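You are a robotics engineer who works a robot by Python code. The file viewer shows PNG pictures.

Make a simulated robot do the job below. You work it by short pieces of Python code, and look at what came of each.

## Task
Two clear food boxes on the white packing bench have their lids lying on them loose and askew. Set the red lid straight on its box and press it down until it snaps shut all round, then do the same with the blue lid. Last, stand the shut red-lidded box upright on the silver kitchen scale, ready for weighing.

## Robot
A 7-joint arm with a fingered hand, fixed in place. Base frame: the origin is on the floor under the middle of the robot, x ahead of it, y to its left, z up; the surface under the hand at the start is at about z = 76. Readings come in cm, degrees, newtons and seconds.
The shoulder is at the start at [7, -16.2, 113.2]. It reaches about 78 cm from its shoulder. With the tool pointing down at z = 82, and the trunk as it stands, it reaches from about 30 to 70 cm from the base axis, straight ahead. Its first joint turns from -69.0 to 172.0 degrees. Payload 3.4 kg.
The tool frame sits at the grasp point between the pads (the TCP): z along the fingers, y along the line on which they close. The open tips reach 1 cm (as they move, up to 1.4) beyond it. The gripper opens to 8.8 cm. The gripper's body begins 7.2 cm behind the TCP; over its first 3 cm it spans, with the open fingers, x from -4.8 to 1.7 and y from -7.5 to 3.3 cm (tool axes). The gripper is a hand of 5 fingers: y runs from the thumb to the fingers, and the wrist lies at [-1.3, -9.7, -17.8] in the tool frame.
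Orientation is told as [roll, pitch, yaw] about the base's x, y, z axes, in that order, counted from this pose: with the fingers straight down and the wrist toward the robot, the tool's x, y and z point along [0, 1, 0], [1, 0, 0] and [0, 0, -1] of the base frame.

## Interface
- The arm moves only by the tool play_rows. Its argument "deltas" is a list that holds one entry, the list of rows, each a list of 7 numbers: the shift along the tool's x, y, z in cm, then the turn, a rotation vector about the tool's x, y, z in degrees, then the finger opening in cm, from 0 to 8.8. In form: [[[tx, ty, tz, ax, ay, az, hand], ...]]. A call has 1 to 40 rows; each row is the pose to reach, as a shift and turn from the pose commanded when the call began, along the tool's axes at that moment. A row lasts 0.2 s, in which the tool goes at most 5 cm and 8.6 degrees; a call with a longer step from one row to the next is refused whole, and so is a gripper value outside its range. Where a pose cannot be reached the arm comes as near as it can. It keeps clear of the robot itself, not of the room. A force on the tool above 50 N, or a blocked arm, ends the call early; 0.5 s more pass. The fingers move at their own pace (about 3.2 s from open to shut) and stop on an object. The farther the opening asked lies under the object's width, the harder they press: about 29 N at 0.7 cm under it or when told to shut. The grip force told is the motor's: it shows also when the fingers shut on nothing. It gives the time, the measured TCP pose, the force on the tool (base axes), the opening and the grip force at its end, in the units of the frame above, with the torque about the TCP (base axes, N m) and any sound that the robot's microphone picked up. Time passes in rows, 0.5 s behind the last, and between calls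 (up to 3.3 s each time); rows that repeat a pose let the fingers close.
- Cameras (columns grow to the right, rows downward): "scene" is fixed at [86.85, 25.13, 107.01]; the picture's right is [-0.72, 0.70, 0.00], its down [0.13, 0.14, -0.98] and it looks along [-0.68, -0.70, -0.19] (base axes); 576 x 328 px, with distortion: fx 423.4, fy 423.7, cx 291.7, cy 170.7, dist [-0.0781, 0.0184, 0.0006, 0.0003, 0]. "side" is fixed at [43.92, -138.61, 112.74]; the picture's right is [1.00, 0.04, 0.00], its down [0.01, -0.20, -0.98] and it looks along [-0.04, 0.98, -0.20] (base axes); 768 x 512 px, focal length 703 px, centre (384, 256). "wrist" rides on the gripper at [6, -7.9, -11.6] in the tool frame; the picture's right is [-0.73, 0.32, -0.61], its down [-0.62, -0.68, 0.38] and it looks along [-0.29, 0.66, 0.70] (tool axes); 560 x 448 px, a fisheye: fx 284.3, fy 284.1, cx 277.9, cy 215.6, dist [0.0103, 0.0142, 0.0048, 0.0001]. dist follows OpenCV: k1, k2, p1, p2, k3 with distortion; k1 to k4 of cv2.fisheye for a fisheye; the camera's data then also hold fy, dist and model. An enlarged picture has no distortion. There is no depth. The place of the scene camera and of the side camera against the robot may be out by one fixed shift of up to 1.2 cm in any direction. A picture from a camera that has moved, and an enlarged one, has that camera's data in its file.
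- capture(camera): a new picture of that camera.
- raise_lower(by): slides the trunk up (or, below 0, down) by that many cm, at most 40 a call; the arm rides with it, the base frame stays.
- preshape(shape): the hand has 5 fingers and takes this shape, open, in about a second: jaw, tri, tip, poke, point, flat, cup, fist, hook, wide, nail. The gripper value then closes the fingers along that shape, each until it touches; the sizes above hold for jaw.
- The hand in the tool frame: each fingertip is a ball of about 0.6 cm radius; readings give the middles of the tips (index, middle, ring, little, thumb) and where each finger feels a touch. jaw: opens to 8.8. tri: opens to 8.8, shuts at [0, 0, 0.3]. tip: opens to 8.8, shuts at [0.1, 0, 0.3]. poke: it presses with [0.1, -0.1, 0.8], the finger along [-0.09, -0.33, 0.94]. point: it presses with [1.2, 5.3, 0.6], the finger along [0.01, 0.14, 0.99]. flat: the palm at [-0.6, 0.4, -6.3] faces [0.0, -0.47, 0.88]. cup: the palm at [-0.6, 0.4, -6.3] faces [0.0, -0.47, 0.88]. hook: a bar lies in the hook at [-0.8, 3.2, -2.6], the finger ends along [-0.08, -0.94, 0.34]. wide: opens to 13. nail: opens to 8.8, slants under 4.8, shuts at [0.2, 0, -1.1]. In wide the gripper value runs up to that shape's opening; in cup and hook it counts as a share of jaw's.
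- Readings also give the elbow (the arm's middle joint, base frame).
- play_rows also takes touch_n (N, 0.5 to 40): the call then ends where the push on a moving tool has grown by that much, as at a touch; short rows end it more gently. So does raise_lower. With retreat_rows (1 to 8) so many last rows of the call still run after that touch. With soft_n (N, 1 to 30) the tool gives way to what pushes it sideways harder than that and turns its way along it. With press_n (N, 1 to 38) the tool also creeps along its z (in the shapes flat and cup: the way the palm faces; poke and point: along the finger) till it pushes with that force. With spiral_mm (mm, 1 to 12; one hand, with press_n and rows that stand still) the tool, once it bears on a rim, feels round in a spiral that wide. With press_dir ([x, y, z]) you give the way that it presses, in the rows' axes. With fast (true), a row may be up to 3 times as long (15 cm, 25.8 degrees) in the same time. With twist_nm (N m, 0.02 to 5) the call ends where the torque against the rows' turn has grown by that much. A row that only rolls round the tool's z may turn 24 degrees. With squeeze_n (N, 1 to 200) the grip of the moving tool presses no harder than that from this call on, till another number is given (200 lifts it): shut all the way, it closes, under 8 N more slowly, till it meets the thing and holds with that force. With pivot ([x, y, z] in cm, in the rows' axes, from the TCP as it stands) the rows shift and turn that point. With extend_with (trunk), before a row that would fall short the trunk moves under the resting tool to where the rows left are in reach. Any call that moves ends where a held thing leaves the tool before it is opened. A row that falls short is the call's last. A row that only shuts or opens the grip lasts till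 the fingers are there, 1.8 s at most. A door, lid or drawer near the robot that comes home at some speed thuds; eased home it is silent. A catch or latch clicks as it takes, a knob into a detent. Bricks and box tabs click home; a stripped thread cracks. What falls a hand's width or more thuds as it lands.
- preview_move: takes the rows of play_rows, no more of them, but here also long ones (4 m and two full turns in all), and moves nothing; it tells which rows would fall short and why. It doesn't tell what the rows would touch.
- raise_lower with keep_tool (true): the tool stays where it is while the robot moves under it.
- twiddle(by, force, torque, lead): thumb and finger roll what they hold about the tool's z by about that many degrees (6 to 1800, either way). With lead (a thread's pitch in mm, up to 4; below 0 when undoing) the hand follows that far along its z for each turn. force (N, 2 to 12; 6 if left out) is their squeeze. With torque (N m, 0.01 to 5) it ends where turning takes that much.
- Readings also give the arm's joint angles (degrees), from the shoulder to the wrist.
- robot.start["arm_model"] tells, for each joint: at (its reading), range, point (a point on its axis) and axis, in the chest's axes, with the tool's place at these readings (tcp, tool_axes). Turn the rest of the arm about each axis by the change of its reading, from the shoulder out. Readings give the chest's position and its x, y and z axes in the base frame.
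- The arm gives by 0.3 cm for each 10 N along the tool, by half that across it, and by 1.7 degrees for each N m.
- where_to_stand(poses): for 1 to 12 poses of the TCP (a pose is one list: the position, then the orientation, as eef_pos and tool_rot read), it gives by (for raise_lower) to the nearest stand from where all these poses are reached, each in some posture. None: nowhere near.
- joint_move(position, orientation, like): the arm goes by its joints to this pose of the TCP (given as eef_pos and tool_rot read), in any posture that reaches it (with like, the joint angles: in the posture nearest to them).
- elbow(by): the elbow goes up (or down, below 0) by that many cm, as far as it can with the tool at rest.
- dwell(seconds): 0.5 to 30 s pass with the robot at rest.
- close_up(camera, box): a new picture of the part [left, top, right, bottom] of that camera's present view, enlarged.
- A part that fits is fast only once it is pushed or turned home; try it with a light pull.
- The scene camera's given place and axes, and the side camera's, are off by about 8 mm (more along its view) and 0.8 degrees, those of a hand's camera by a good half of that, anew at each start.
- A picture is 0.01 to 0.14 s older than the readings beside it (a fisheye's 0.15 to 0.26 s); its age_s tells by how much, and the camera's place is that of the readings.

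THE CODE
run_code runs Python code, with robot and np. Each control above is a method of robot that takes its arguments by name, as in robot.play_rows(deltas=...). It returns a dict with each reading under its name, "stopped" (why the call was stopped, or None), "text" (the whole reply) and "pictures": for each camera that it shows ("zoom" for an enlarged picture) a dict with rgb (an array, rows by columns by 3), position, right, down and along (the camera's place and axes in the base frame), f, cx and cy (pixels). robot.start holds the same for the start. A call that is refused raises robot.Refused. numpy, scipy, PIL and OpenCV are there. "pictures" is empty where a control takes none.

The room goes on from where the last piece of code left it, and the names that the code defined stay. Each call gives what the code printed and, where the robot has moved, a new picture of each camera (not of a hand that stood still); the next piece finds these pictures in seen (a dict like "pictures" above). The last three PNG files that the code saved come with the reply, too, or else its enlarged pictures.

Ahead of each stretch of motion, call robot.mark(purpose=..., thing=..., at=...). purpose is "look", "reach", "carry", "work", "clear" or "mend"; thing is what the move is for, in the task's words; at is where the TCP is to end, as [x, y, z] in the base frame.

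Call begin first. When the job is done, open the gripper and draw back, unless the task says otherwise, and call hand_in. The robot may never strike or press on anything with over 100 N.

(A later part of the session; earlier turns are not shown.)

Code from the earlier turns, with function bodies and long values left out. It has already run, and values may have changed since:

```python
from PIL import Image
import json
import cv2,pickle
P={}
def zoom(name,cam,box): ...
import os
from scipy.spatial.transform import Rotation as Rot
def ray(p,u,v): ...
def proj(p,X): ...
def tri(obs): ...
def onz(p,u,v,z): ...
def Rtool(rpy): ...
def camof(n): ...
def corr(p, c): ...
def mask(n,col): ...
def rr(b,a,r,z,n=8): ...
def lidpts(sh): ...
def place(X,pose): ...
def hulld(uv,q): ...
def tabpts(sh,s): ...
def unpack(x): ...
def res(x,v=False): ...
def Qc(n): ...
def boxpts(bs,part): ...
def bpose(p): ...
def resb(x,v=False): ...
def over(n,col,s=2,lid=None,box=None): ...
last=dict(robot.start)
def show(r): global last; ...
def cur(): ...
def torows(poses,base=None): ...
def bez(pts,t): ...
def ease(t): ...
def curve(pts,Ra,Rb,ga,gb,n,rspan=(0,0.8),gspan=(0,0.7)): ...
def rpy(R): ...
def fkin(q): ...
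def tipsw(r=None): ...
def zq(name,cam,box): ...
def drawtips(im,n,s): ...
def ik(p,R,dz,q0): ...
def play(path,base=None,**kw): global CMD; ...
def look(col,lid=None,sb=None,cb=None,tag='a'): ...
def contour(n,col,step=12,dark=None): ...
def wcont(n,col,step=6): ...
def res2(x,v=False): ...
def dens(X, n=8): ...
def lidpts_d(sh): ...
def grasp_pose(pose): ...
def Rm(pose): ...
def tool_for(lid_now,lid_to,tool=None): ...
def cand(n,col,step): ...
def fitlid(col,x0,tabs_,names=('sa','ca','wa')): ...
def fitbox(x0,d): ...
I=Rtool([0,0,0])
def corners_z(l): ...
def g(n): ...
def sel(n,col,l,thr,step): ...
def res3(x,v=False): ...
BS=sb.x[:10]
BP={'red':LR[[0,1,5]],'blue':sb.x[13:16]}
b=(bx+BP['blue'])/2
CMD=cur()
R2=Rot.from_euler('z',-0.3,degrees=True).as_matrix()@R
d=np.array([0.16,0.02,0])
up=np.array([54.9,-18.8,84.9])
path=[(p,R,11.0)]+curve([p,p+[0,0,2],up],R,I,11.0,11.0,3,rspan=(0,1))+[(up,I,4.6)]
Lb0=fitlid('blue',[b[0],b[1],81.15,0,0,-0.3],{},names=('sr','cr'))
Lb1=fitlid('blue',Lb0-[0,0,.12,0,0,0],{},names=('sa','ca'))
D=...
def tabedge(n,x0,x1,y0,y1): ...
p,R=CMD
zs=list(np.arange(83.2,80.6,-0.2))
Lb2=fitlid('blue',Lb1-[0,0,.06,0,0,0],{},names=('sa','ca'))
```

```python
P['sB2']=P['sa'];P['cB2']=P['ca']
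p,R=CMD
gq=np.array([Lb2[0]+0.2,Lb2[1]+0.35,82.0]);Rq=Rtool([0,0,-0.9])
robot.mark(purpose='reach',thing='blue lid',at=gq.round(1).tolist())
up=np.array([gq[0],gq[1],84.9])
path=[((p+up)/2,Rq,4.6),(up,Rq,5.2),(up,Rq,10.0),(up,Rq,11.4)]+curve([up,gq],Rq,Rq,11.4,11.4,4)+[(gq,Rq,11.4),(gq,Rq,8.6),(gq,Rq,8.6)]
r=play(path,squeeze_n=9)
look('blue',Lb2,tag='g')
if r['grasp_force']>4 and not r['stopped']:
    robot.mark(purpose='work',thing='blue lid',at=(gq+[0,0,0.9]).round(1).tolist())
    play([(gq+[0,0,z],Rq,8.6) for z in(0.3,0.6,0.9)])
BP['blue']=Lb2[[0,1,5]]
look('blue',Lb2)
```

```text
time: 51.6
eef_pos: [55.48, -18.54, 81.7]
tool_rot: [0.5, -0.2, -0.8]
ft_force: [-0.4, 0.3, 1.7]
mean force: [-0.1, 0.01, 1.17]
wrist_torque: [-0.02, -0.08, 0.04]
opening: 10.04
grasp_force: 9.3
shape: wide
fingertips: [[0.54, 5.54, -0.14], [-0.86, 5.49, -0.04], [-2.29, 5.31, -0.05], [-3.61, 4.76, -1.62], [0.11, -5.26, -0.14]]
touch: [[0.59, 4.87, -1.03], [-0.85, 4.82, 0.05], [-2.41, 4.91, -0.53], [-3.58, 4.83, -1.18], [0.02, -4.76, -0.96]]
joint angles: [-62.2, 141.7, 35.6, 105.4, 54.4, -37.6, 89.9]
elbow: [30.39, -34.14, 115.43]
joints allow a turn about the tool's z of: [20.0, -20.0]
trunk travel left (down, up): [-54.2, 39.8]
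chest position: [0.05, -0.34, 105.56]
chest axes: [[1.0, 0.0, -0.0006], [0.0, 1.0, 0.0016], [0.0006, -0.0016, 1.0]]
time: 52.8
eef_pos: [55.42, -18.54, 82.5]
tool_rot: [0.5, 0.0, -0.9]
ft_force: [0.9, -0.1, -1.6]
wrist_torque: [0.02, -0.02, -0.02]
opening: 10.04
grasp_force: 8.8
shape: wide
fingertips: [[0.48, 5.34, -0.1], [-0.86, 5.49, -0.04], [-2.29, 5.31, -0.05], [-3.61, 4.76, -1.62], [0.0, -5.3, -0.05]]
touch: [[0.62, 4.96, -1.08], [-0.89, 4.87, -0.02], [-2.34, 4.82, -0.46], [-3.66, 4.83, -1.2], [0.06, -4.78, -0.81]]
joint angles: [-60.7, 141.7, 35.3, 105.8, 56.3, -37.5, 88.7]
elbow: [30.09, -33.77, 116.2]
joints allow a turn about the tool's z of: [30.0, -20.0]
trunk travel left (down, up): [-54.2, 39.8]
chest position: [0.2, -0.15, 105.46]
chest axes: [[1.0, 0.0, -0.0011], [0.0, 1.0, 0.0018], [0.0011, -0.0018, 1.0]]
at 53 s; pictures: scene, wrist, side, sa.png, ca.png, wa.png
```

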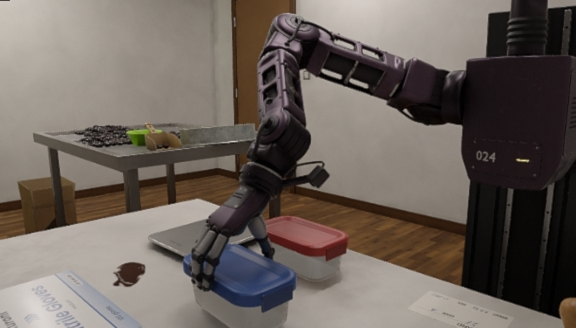

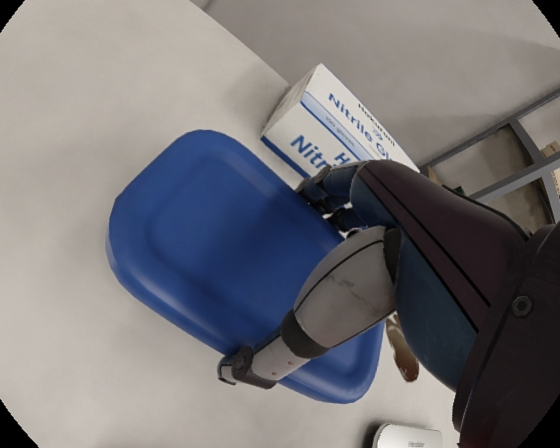

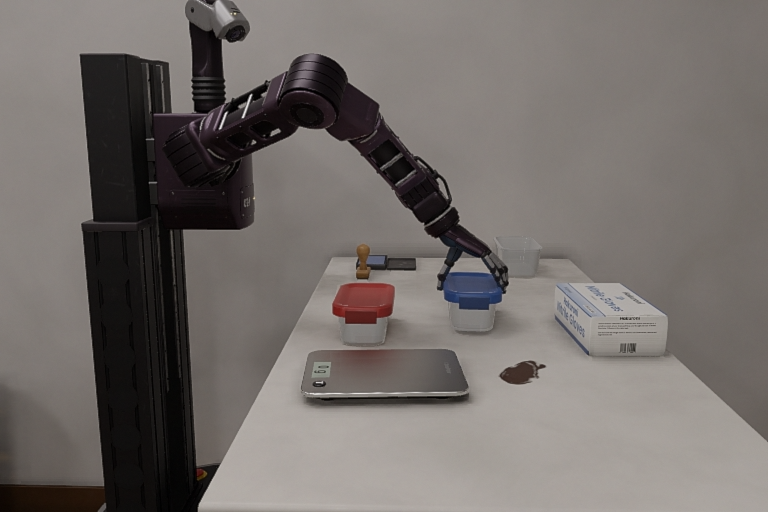

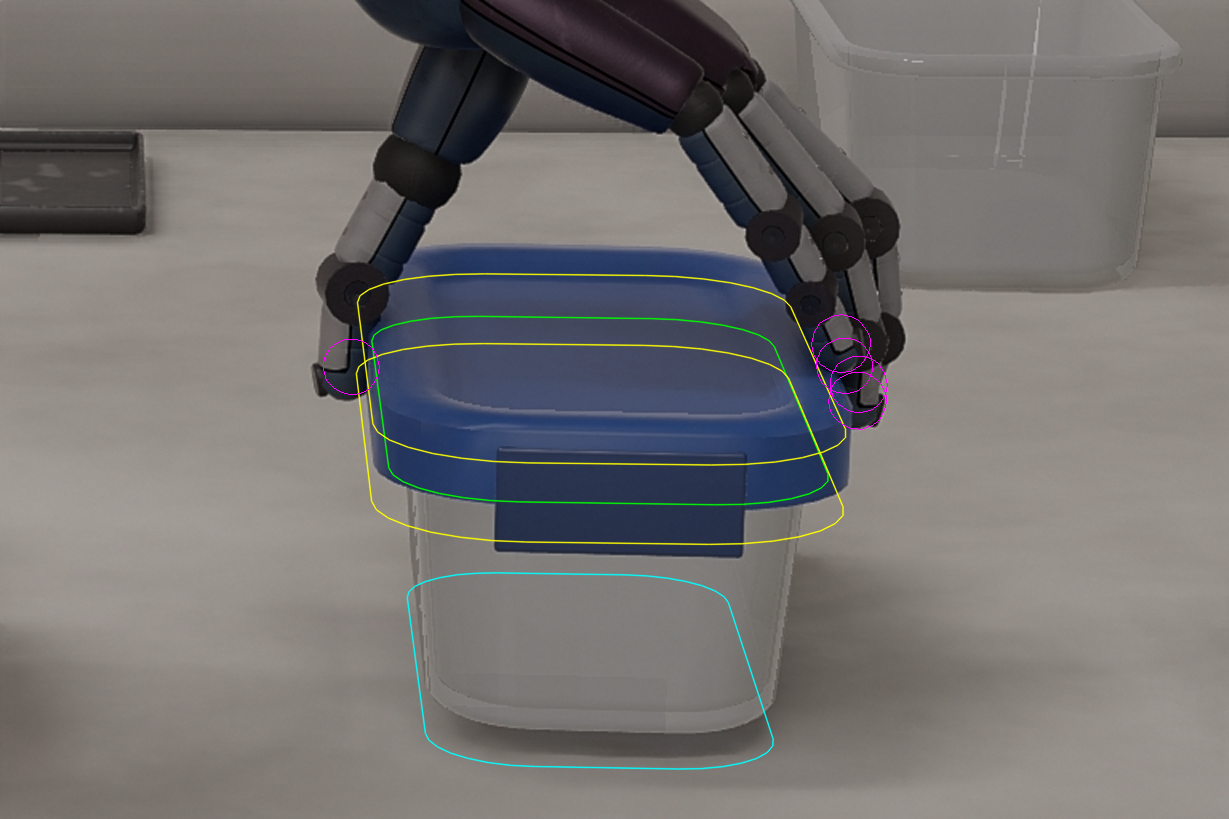

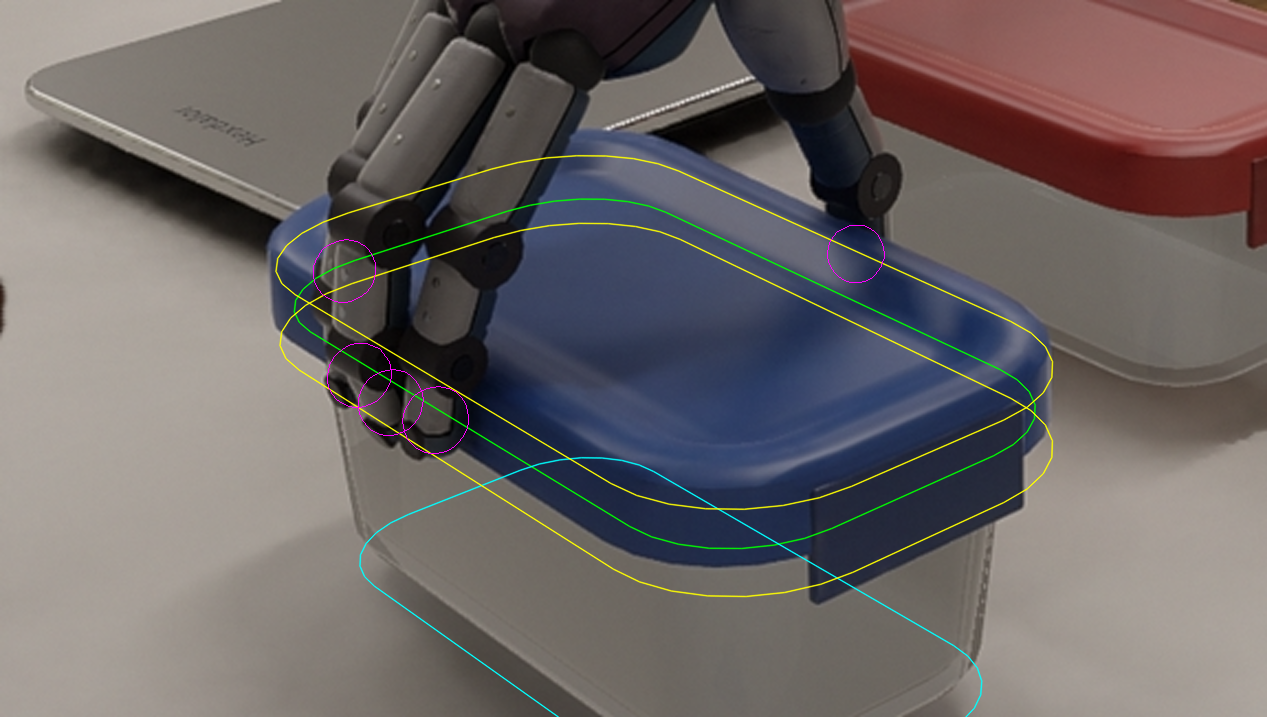

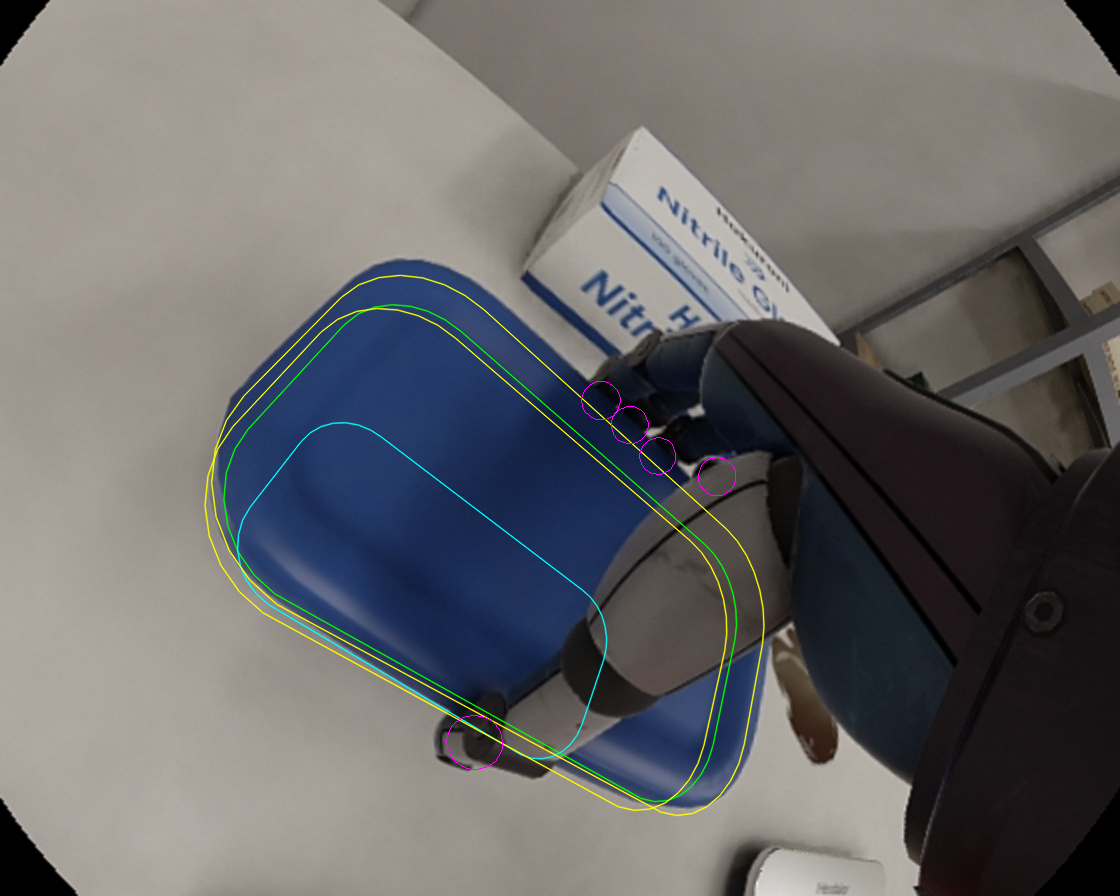

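```python
import glob
fs=sorted(glob.glob('pics/*'));print(len(fs),[os.path.basename(f) for f in fs][-70:])
def shift(A,B,box,guess=(0,0),rad=30):
    x0,y0,x1,y1=box
    a=cv2.GaussianBlur(A.astype(np.float32).mean(2),(0,0),1.0);b_=cv2.GaussianBlur(B.astype(np.float32).mean(2),(0,0),1.0)
    a=a-cv2.GaussianBlur(a,(0,0),4);b_=b_-cv2.GaussianBlur(b_,(0,0),4)
    X0=max(0,x0-rad);Y0=max(0,y0-rad)
    m=cv2.matchTemplate(b_[Y0:y1+rad,X0:x1+rad],a[y0:y1,x0:x1],cv2.TM_CCOEFF_NORMED)
    iy,ix=np.unravel_index(m.argmax(),m.shape)
    def sub(v,i): return 0 if i in(0,len(v)-1) else 0.5*(v[i-1]-v[i+1])/(v[i-1]-2*v[i]+v[i+1])
    return np.array([X0+ix+sub(m[iy],ix)-x0,Y0+iy+sub(m[:,ix],iy)-y0,m.max()])
for n in('sB1','sB2','sg','sa'):
    print(n,'tab',shift(g('sr'),g(n),(290,345,465,376)),'box',shift(g('sr'),g(n),(240,382,495,486)))
for n in('cB1','cB2','cg','ca'):
    print(n,'tab',shift(g('cr'),g(n),(370,200,480,288)),'box R',shift(g('cr'),g(n),(425,268,465,322)),'box L',shift(g('cr'),g(n),(150,225,230,300)),'lid L',shift(g('cr'),g(n),(122,110,142,165)))
print('red',shift(g('srest'),g('sP'),(238,350,420,384)),shift(g('srest'),g('sP'),(205,390,470,496)))
```

```text
286 ['116_side.json', '116_side.png', '116_wrist.json', '116_wrist.png', '117_zoom.json', '117_zoom.png', '118_zoom.json', '118_zoom.png', '120_zoom.json', '120_zoom.png', '121_zoom.json', '121_zoom.png', '122_wrist.json', '122_wrist.png', '123_scene.json', '123_scene.png', '123_side.json', '123_side.png', '123_wrist.json', '123_wrist.png', '125_zoom.json', '125_zoom.png', '126_zoom.json', '126_zoom.png', '127_wrist.json', '127_wrist.png', '129_zoom.json', '129_zoom.png', '130_zoom.json', '130_zoom.png', '131_wrist.json', '131_wrist.png', '132_scene.json', '132_scene.png', '132_side.json', '132_side.png', '132_wrist.json',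 '132_wrist.png', '133_zoom.json', '133_zoom.png', '135_zoom.json', '135_zoom.png', '136_zoom.json', '136_zoom.png', '137_wrist.json', '137_wrist.png', '138_scene.json', '138_scene.png', '138_side.json', '138_side.png', '138_wrist.json', '138_wrist.png', '140_zoom.json', '140_zoom.png', '141_zoom.json', '141_zoom.png', '142_wrist.json', '142_wrist.png', '144_zoom.json', '144_zoom.png', '145_zoom.json', '145_zoom.png', '146_wrist.json', '146_wrist.png', '147_scene.json', '147_scene.png', '147_side.json', '147_side.png', '147_wrist.json', '147_wrist.png']
sB1 tab [10.25 -0.12  0.99] box [ 8.79 -0.16  0.95]
sB2 tab [ 7.66 -1.09  0.99] box [ 7.9  -1.18  0.96]
sg tab [ 9.96 -2.09  0.96] box [11.86 -1.74  0.64]
sa tab [  9.26 -22.74   0.93] box [ 8.42 -8.78  0.53]
cB1 tab [-2.63  2.16  0.97] box R [-2.98  2.11  0.99] box L [-4.63  2.55  0.96] lid L [-5.1   2.5   0.95]
cB2 tab [-3.05  4.12  0.97] box R [-2.79  4.    0.97] box L [-3.14  4.04  0.98] lid L [-3.8   2.33  0.96]
cg tab [-7.76  7.33  0.82] box R [-6.14  2.09  0.9 ] box L [-4.59  6.52  0.87] lid L [-5.96  3.75  0.94]
ca tab [-6.81 -9.07  0.84] box R [ -4.99 -13.3    0.87] box L [-4.69 -9.17  0.79] lid L [-5.98 -9.74  0.88]
red [2.06 3.36 0.98] [ 2.76 -0.35  0.95]
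at 53 s; pictures: none, as the robot has not moved
```

```python
def al(n,d): return cv2.warpAffine(g(n),np.float32([[1,0,-d[0]],[0,1,-d[1]]]),g(n).shape[1::-1],flags=cv2.INTER_CUBIC)
A=np.hstack([al(n,d)[280:500,215:535] for n,d in(('sr',(0,0)),('sg',(9.96,-2.09)),('sa',(9.26,-22.74)))])
A=cv2.resize(np.clip((A.astype(float)-50)*2,0,255).astype(np.uint8),None,fx=2,fy=2,interpolation=cv2.INTER_CUBIC)
Image.fromarray(A).save('cmp.png')
Lh=fitlid('blue',Lb2+[0.1,0,.7,0,0,0],{'sa':np.array([(497,448),(746,453),(744,557),(495,551)])/1.6,'ca':np.array([(1025,403),(809,490),(811,604),(1024,508)])/2.2},names=('sa','ca'))
bpz=np.r_[place(np.array([[0,0,-81.16]]),Lh)[0],Lh[3:]]
ims=[]
for n,l,bz in(('cB2',Lb2,np.r_[Lb2[:2],0,0,0,Lb2[5]]),('ca',Lh,bpz)):
    im=cv2.resize(np.clip((g(n).astype(float)-40)*1.9,0,255).astype(np.uint8),None,fx=2.2,fy=2.2,interpolation=cv2.INTER_CUBIC)
    for q in proj(Qc(n),place(dens(rr(*BS[5:8],BS[9])),bz))*2.2: cv2.circle(im,tuple(int(round(a)) for a in q),1,(255,0,0),-1)
    ims.append(im[250:,200:1100])
Image.fromarray(np.vstack(ims)).save('cmp2.png')
```

```text
lid [ 55.37 -18.91  81.84  -0.23   0.32  -1.49] {'sa': 111, 'ca': 105} rms 0.38
at 53 s; pictures: cmp.png, cmp2.png
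```

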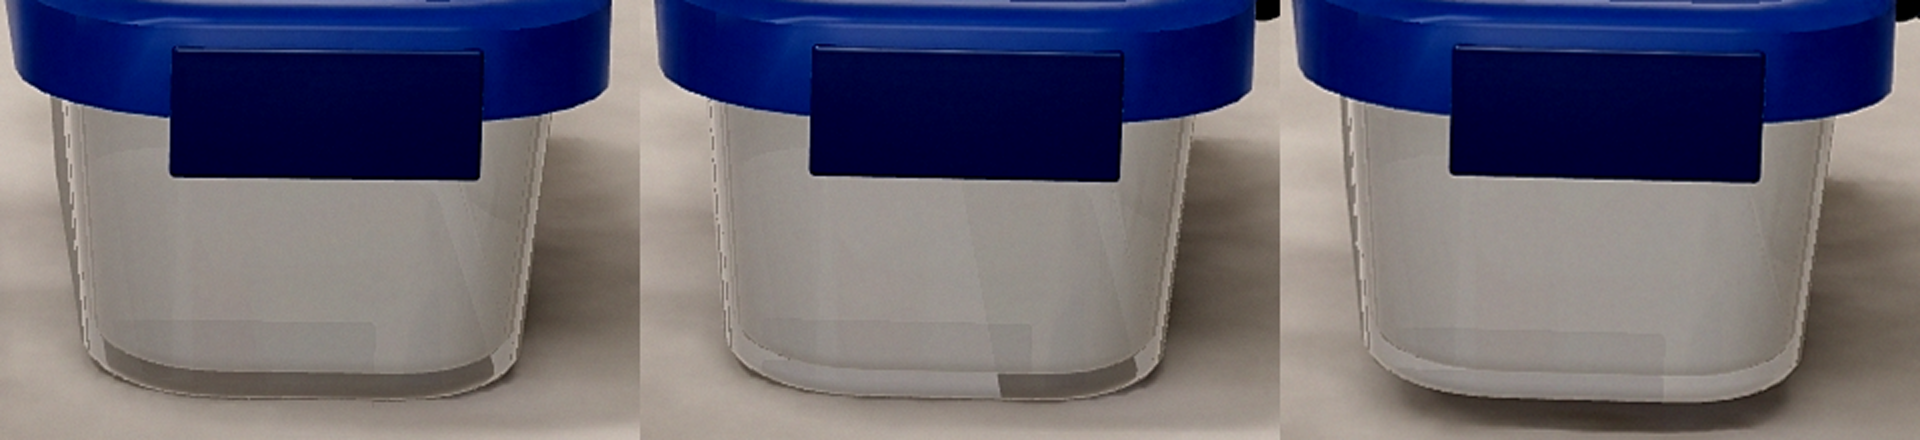

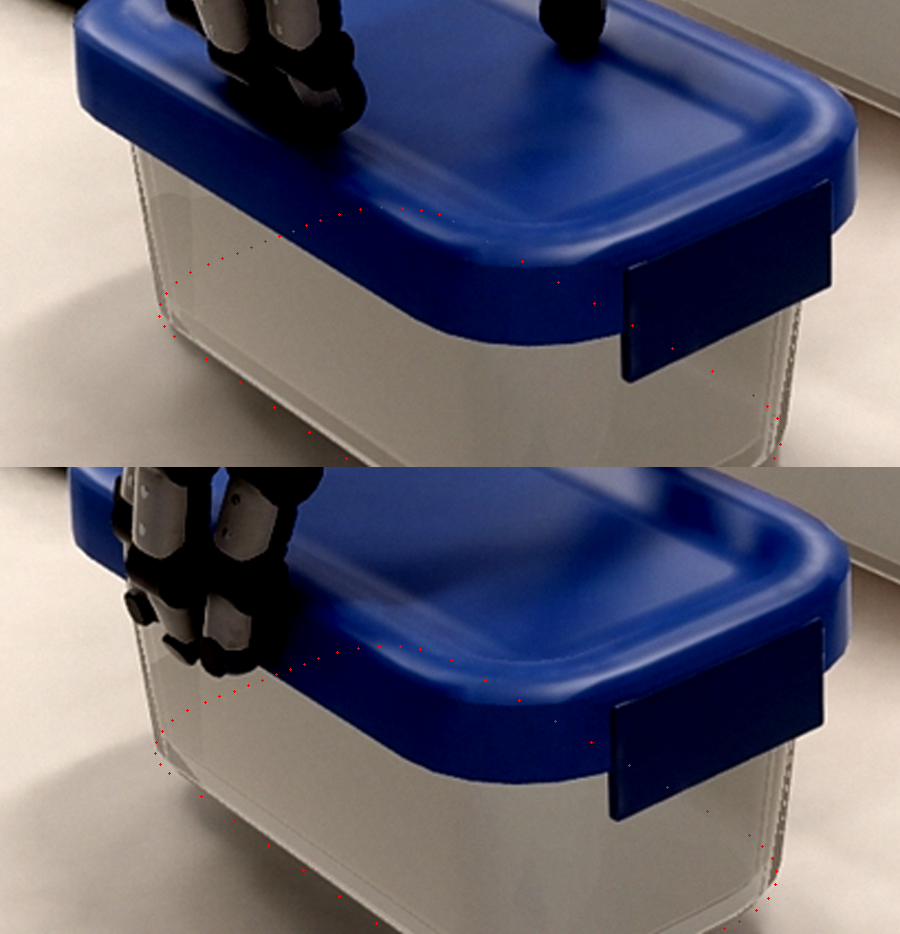

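```python
zs_=[f for f in sorted(glob.glob('pics/*_zoom.json'))]
print(open(zs_[-1]).read()[:500])
seq={'red':[],'blue':[]};seqc={'red':[],'blue':[]}
for f in zs_:
    J=json.load(open(f));im=np.array(Image.open(f[:-5]+'.png').convert('RGB'))
    for col,ref,refc in(('red','srest','crest'),('blue','sr','cr')):
        if abs(J.get('f',0)-P[ref]['f'])<1 and abs(J['cx']-P[ref]['cx'])<1: seq[col].append((os.path.basename(f)[:3],im))
        if abs(J.get('f',0)-P[refc]['f'])<1 and abs(J['cx']-P[refc]['cx'])<1: seqc[col].append((os.path.basename(f)[:3],im))
for k,im in seq['red'][2:]: print('red',k,'tab',shift(g('srest'),im,(238,350,420,384)),'box',shift(g('srest'),im,(205,390,470,496)))
for k,im in seq['blue'][2:]: print('blue',k,'tab',shift(g('sr'),im,(290,345,465,376)),'box',shift(g('sr'),im,(240,382,495,486)))
for k,im in seqc['red'][2:]: print('red c',k,'tab',shift(g('crest'),im,(382,170,470,240)),'box',shift(g('crest'),im,(300,245,450,318)))
for k,im in seqc['blue'][2:]: print('blue c',k,'tab',shift(g('cr'),im,(370,200,480,288)),'boxR',shift(g('cr'),im,(425,268,465,322)),'boxL',shift(g('cr'),im,(150,225,230,300)))
```

```text
{"position": [86.85, 25.13, 107.01], "right": [-0.7178, 0.6963, 0.0], "down": [0.1319, 0.1359, -0.9819], "along": [-0.6837, -0.7048, -0.1894], "f": 1309.8, "cx": 461.8, "cy": -168.2, "age_s": 0.095}
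red 066 tab [ 30.   -20.64   0.38] box [-1.31  0.4   0.89]
red 072 tab [-1.52  0.37  0.97] box [-0.01  0.01  0.99]
red 077 tab [ 0. -0.  1.] box [-0.  0.  1.]
red 082 tab [2.06 3.36 0.98] box [ 2.76 -0.35  0.95]
red 091 tab [1.8  3.54 0.96] box [ 2.65 -0.18  0.91]
red 133 tab [1.81 3.53 0.96] box [ 2.59 -0.18  0.93]
blue 108 tab [-15.31 -15.19   0.52] box [-0.08 -0.2   0.95]
blue 113 tab [ -2.42 -25.4    0.96] box [-0.76 -0.08  0.94]
blue 120 tab [-2.78 -0.62  0.96] box [-0.1  -0.03  0.97]
blue 125 tab [-0. -0.  1.] box [ 0. -0.  1.]
blue 129 tab [10.25 -0.12  0.99] box [ 8.79 -0.16  0.95]
blue 135 tab [ 7.66 -1.09  0.99] box [ 7.9  -1.18  0.96]
blue 140 tab [ 9.96 -2.09  0.96] box [11.86 -1.74  0.64]
blue 144 tab [  9.26 -22.74   0.93] box [ 8.42 -8.78  0.53]
red c 067 tab [ -1.04 -19.86   0.73] box [ 1.32 -1.32  0.87]
red c 073 tab [-0.37 -0.34  0.98] box [-0.    0.    0.98]
red c 078 tab [-0.  0.  1.] box [-0.  0.  1.]
red c 083 tab [0.45 3.   0.93] box [-0.14  0.75  0.97]
red c 092 tab [-0.08  2.57  0.94] box [-0.45  0.55  0.92]
blue c 109 tab [ -0.9  -29.08   0.88] boxR [1.12 0.57 0.96] boxL [ 0.36 -0.32  0.95]
blue c 114 tab [  5.13 -20.85   0.95] boxR [ 1.93 -1.17  0.98] boxL [ 0.94 -0.07  0.96]
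blue c 121 tab [-0.25  1.18  0.96] boxR [0.03 0.09 0.99] boxL [ 0.09 -0.04  0.99]
blue c 126 tab [-0.  0.  1.] boxR [-0.   -0.03  1.  ] boxL [ 0. -0.  1.]
blue c 130 tab [-2.63  2.16  0.97] boxR [-2.98  2.11  0.99] boxL [-4.63  2.55  0.96]
blue c 136 tab [-3.05  4.12  0.97] boxR [-2.79  4.    0.97] boxL [-3.14  4.04  0.98]
blue c 141 tab [-7.76  7.33  0.82] boxR [-6.14  2.09  0.9 ] boxL [-4.59  6.52  0.87]
blue c 145 tab [-6.81 -9.07  0.84] boxR [ -4.99 -13.3    0.87] boxL [-4.69 -9.17  0.79]
at 53 s; pictures: none, as the robot has not moved
```

```python
p,R=CMD
e1=np.array([55.55,-13.0,84.7]);Re1=Rtool([6,0,6])
e2=np.array([55.3,-24.4,84.7]);Re2=Rtool([0,0,0])
test=[(p-[0,0,1],R,8.6),(p+[0,0,2],R,8.6)]+curve([p+[0,0,2],e1],R,Re1,5,5,5)+[(e1-[0,0,z],Re1,4.6) for z in(1,2,3,3.6)]
pv=robot.preview_move(deltas=[torows(test,CMD)])['text'];print(pv)
for o in([6,0,6],[8,0,10],[8,0,15],[10,0,10],[6,0,20]): print(o,ik(e1-[0,0,3.3],Rtool(o),-7.7,np.array(last['joint angles'])))
```

```text
every row is in reach
fingertips at the last pose, as now bent (base frame): [[60.9, -11.9, 80.9], [61.0, -13.3, 80.7], [61.1, -14.7, 80.6], [60.7, -16.2, 82.0], [50.3, -13.5, 80.9]]
[6, 0, 6] (array([-64.78, 145.43,  38.15, 103.79,  55.05, -30.48,  89.95]), (np.float64(1.2), np.float64(0.0)), array([ 31.83, -32.27, 114.84]))
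[8, 0, 10] (array([-64.37, 144.68,  36.63, 102.45,  57.95, -24.42,  84.31]), (np.float64(1.6), np.float64(0.0)), array([ 31.56, -32.66, 114.87]))
[8, 0, 15] (array([-64.29, 144.43,  35.92, 100.91,  63.89, -20.23,  74.13]), (np.float64(1.7), np.float64(0.0)), array([ 31.48, -32.8 , 114.85]))
[10, 0, 10] (array([-64.21, 144.32,  35.8 , 101.98,  58.71, -21.84,  84.35]), (np.float64(1.8), np.float64(0.0)), array([ 31.44, -32.85, 114.86]))
[6, 0, 20] (array([-64.38, 144.55,  36.04,  99.94,  69.39, -18.86,  63.57]), (np.float64(1.6), np.float64(0.0)), array([ 31.53, -32.74, 114.83]))
at 53 s; pictures: scene, wrist, side
```

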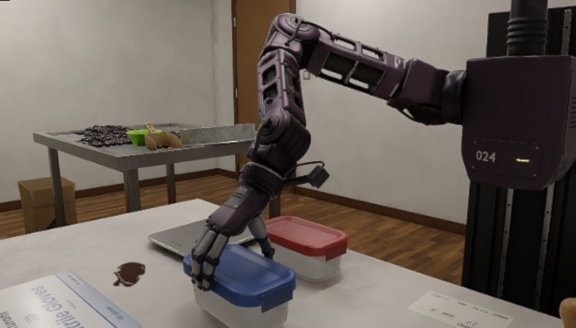

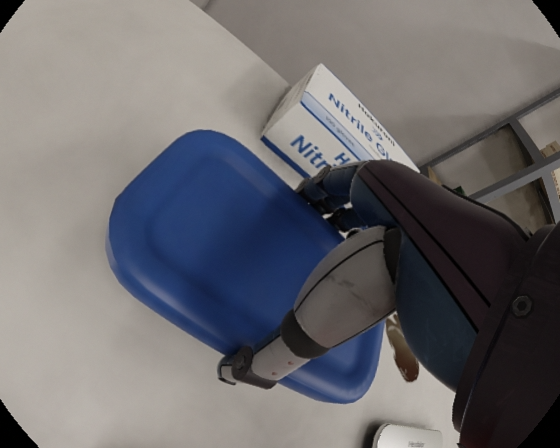

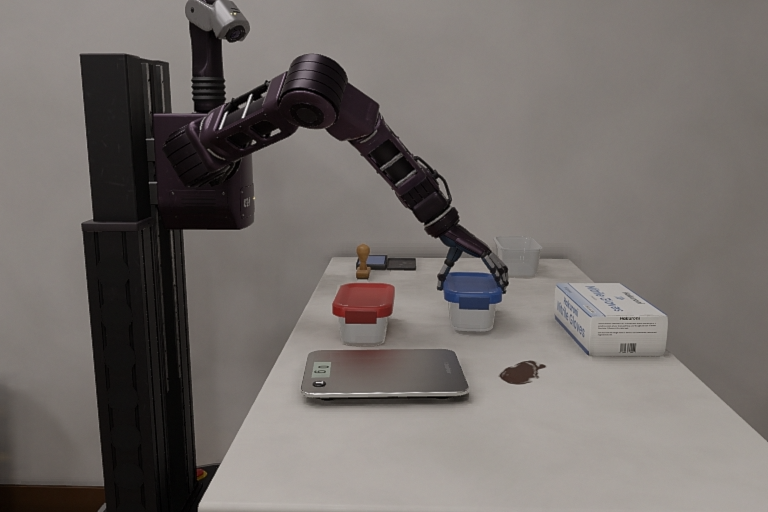

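```python
e1=np.array([55.55,-13.2,84.7]);Re1=Rtool([5,0,3]);e2=np.array([55.3,-24.2,84.6]);Re2=Rtool([0,0,0])
robot.mark(purpose='work',thing='blue lid',at=[55.5,-13.2,83.5])
p,R=CMD
pd=p-[0,0,0.78]
path=[(p-[0,0,z],R,8.6) for z in(0.3,0.6,0.78)]+[(pd,R,8.6),(pd,R,11.1)]
path+=[(pd+[0,0,0.8],R,11.1),(pd+[0,0.1,1.9],R,11.1)]
path+=curve([pd+[0,0.1,1.9],pd+[0,0.3,3.2],e1+[0,-1,0.5],e1],R,Re1,11.1,4.6,9,rspan=(0,1),gspan=(0.25,0.6))+[(e1,Re1,4.6)]*2
r=play(path)
def press(e,R,n=33):
    zs=list(np.arange(e[2]-0.4,81.0,-0.28))
    return play([([e[0]-0.1*max(0,83.5-z),e[1],z],R,4.6) for z in zs],touch_n=n)
if not r['stopped'] and r['opening']<5.6:
    press(e1,Re1)
    look('blue',None,tag='e');Le1=fitlid('blue',np.r_[Lh[:2],81.14,0,0,-1.5],{},names=('se','ce'));print(corners_z(Le1))
```

```text
time: 57.3
eef_pos: [55.6, -13.08, 84.19]
tool_rot: [5.0, 0.1, 2.8]
ft_force: [-0.5, -0.9, 0.4]
mean force: [-0.3, 0.08, -0.18]
wrist_torque: [-0.03, -0.01, -0.02]
opening: 4.57
grasp_force: 0.1
shape: wide
fingertips: [[0.49, 2.93, 0.31], [-0.94, 2.85, 0.32], [-2.28, 2.98, -0.04], [-3.61, 3.07, -0.96], [0.0, -2.99, 0.19]]
joint angles: [-60.2, 145.7, 38.8, 105.6, 61.2, -34.9, 88.3]
elbow: [31.07, -32.39, 116.6]
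joints allow a turn about the tool's z of: [20.0, -20.0]
trunk travel left (down, up): [-54.2, 39.8]
chest position: [0.19, -0.13, 105.46]
chest axes: [[1.0, 0.0, -0.0009], [0.0, 1.0, 0.0016], [0.0009, -0.0016, 1.0]]
time: 59.6
eef_pos: [55.92, -13.04, 83.86]
tool_rot: [5.5, -0.5, 2.8]
ft_force: [1.0, -1.1, 3.4]
wrist_torque: [0.03, -0.15, -0.02]
opening: 4.71
grasp_force: 0.1
shape: wide
fingertips: [[0.44, 2.74, 0.29], [-0.94, 2.85, 0.32], [-2.28, 2.98, -0.04], [-3.61, 3.07, -0.96], [-0.07, -3.05, 0.33]]
touch: [[0.1, 3.1, 0.98], -, -, -, -]
joint angles: [-61.7, 145.5, 39.2, 105.1, 58.7, -34.5, 89.8]
elbow: [31.31, -32.26, 116.13]
joints allow a turn about the tool's z of: [20.0, -20.0]
trunk travel left (down, up): [-54.2, 39.8]
chest position: [0.05, -0.15, 105.57]
chest axes: [[1.0, 0.0002, -0.0002], [-0.0002, 1.0, 0.0016], [0.0002, -0.0016, 1.0]]
stopped in row 9: the force on the tool changed by as much as was asked; the commanded pose now lies on the row's line, as far along as the tool got
lid [ 55.49 -18.91  81.18  -0.48  -0.09  -1.48] {'se': 113, 'ce': 117} rms 0.35
[81.24 81.26 81.11 81.13]
at 60 s; pictures: scene, wrist, side, se.png, ce.png, we.png
```

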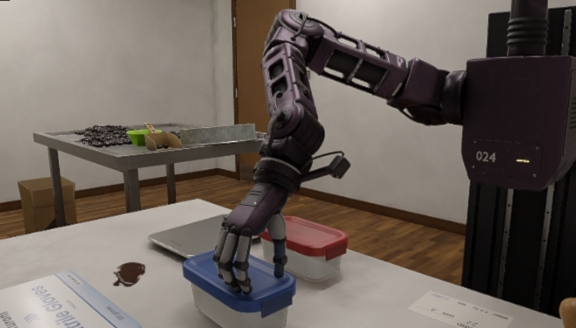

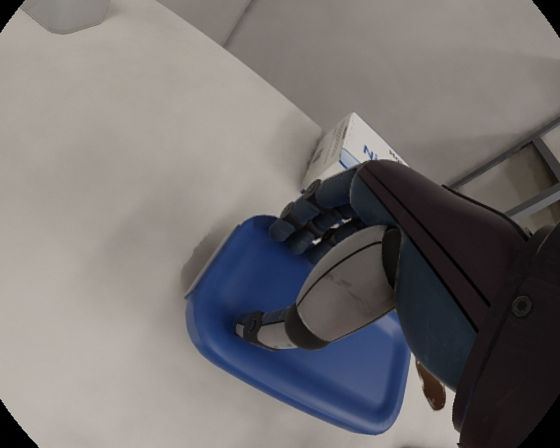

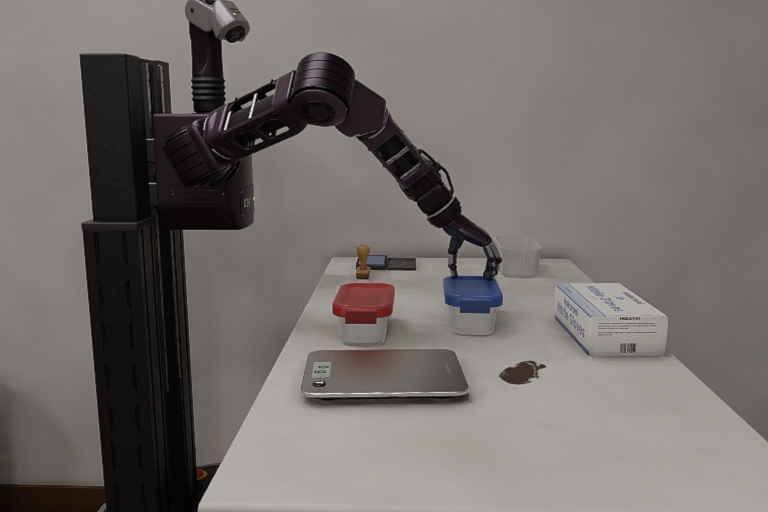

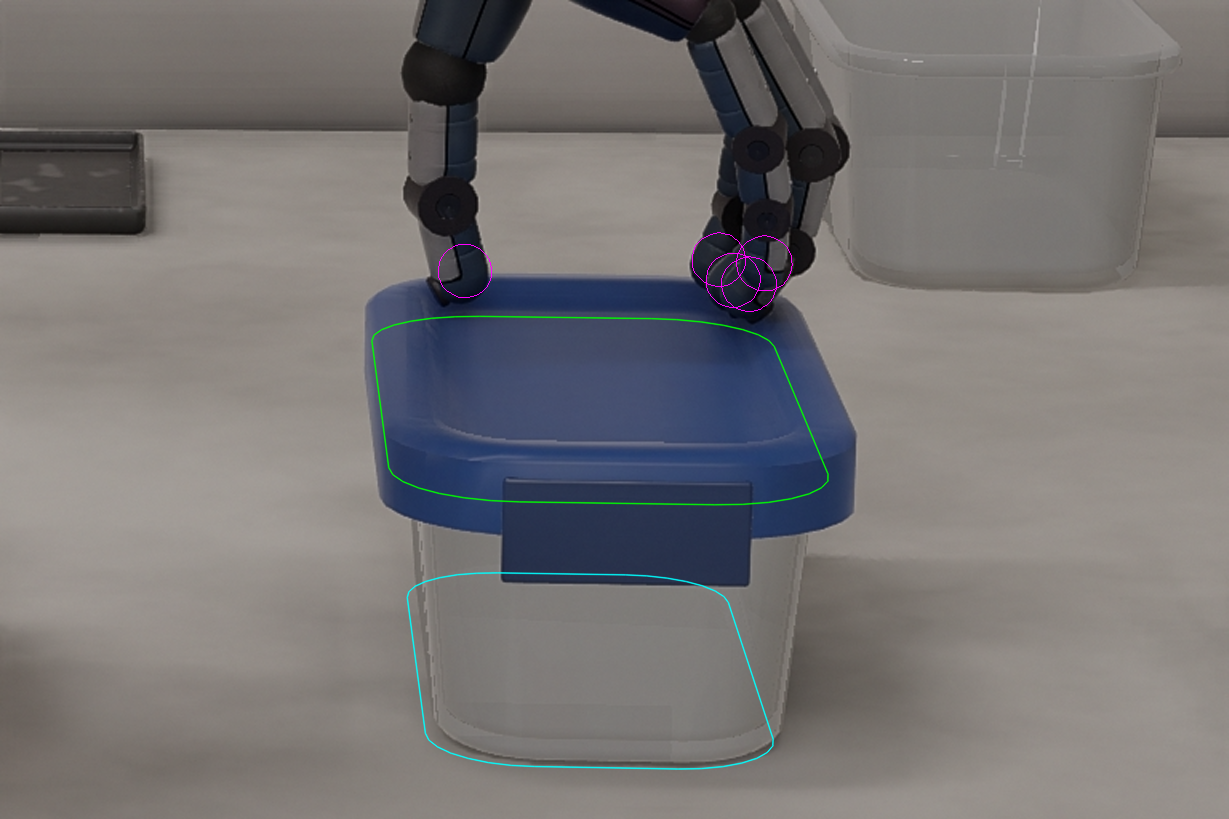

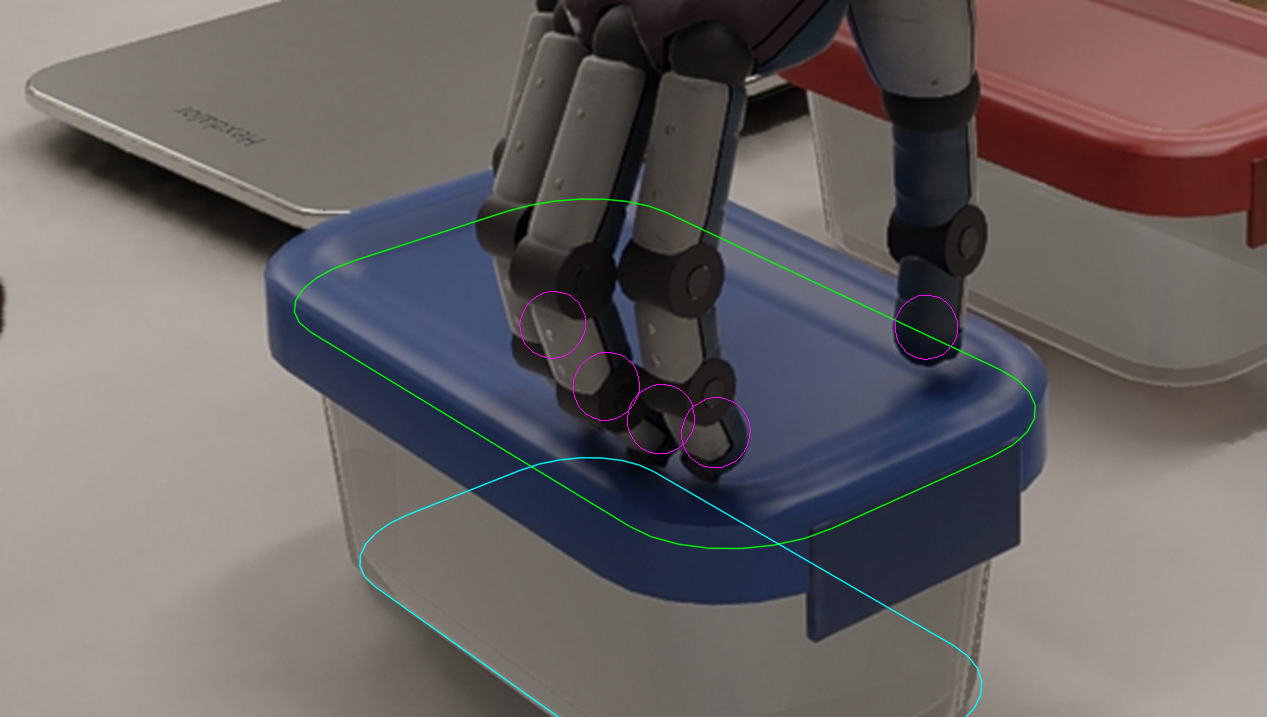

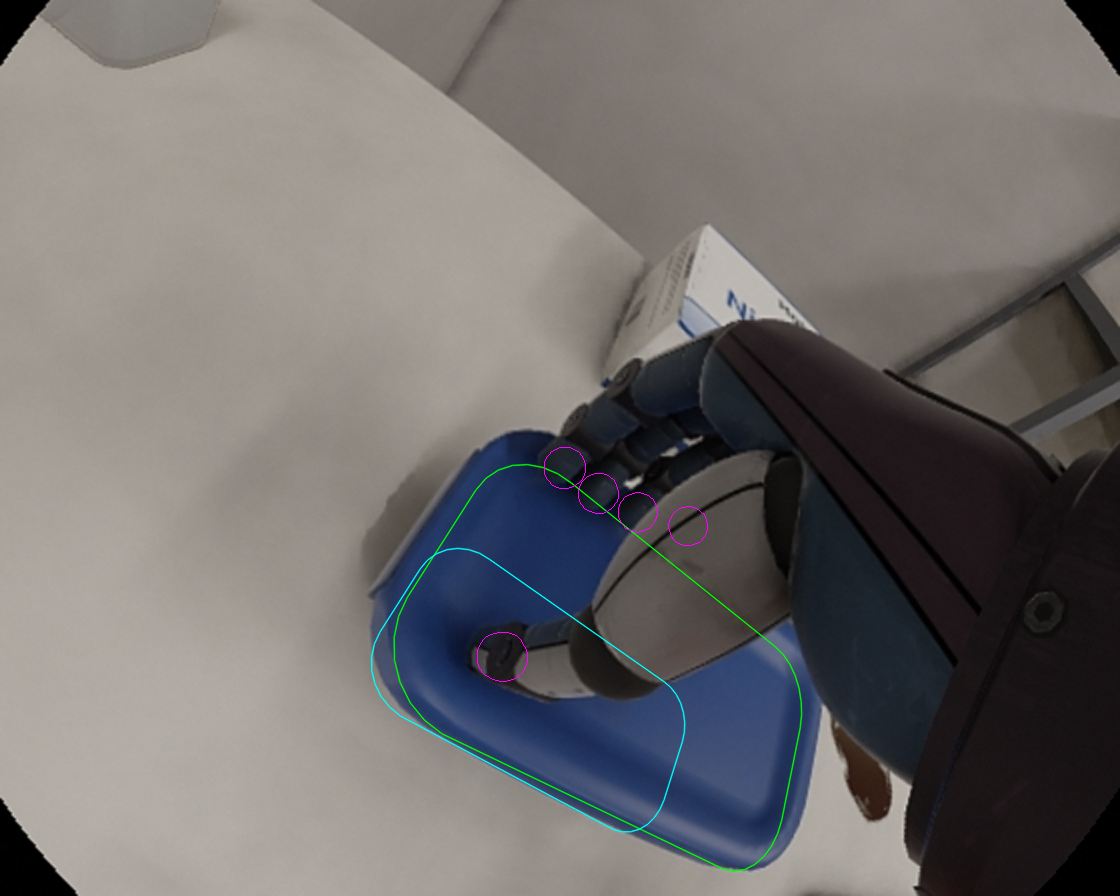

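```python
e2=np.array([55.2,-23.9,84.5]);Re2=Rtool([0,0,-1])
robot.mark(purpose='work',thing='blue lid',at=[55.3,-23.9,83.5])
p,R=CMD
path=curve([p,p+[0,0,2.0],e2+[0,0,1.4],e2],R,Re2,4.6,4.6,7,rspan=(0.1,1))
play(path)
press(e2,Re2)
look('blue',None,tag='e');Le2=fitlid('blue',np.r_[Le1[:2],81.14,0,0,-1.5],{},names=('se','ce'));print(corners_z(Le2))
```

```text
time: 61.6
eef_pos: [55.09, -23.88, 84.48]
tool_rot: [0.2, 0.4, -0.9]
ft_force: [-0.7, -0.5, 0.7]
wrist_torque: [-0.01, 0.03, 0.01]
opening: 4.69
grasp_force: 0.0
shape: wide
fingertips: [[0.49, 2.88, 0.31], [-0.94, 2.85, 0.32], [-2.28, 2.98, -0.04], [-3.61, 3.07, -0.96], [0.03, -2.98, 0.28]]
joint angles: [-54.1, 136.3, 29.0, 104.3, 64.4, -32.3, 76.2]
elbow: [27.31, -36.7, 117.09]
joints allow a turn about the tool's z of: [60.0, -10.0]
trunk travel left (down, up): [-54.2, 39.8]
chest position: [0.1, -0.19, 105.62]
chest axes: [[1.0, 0.0, -0.0008], [0.0, 1.0, 0.0019], [0.0008, -0.0019, 1.0]]
time: 64.2
eef_pos: [55.55, -23.86, 83.58]
tool_rot: [-0.3, -0.9, -0.7]
ft_force: [1.4, -0.5, 8.4]
wrist_torque: [-0.12, -0.03, 0.0]
opening: 4.5
grasp_force: 0.1
shape: wide
fingertips: [[0.49, 2.88, 0.31], [-1.02, 2.76, 0.39], [-2.28, 2.91, 0.09], [-3.61, 3.07, -0.96], [-0.09, -2.9, 0.32]]
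touch: [-, [-1.31, 3.16, 0.72], [-2.6, 3.06, 0.66], -, [0.2, -3.44, 0.81]]
joint angles: [-56.4, 136.0, 30.3, 104.2, 59.1, -33.0, 79.8]
elbow: [27.72, -36.5, 116.04]
joints allow a turn about the tool's z of: [50.0, -20.0]
trunk travel left (down, up): [-54.2, 39.8]
chest position: [-0.06, -0.19, 105.51]
chest axes: [[1.0, 0.0, 0.0004], [0.0, 1.0, 0.0014], [-0.0004, -0.0014, 1.0]]
stopped in row 10: the force on the tool changed by as much as was asked; the commanded pose now lies on the row's line, as far along as the tool got
lid [ 55.72 -19.03  81.16   0.11  -0.21  -1.29] {'se': 108, 'ce': 126} rms 0.35
[81.13 81.16 81.16 81.19]
at 64 s; pictures: scene, wrist, side, se.png, ce.png, we.png
```

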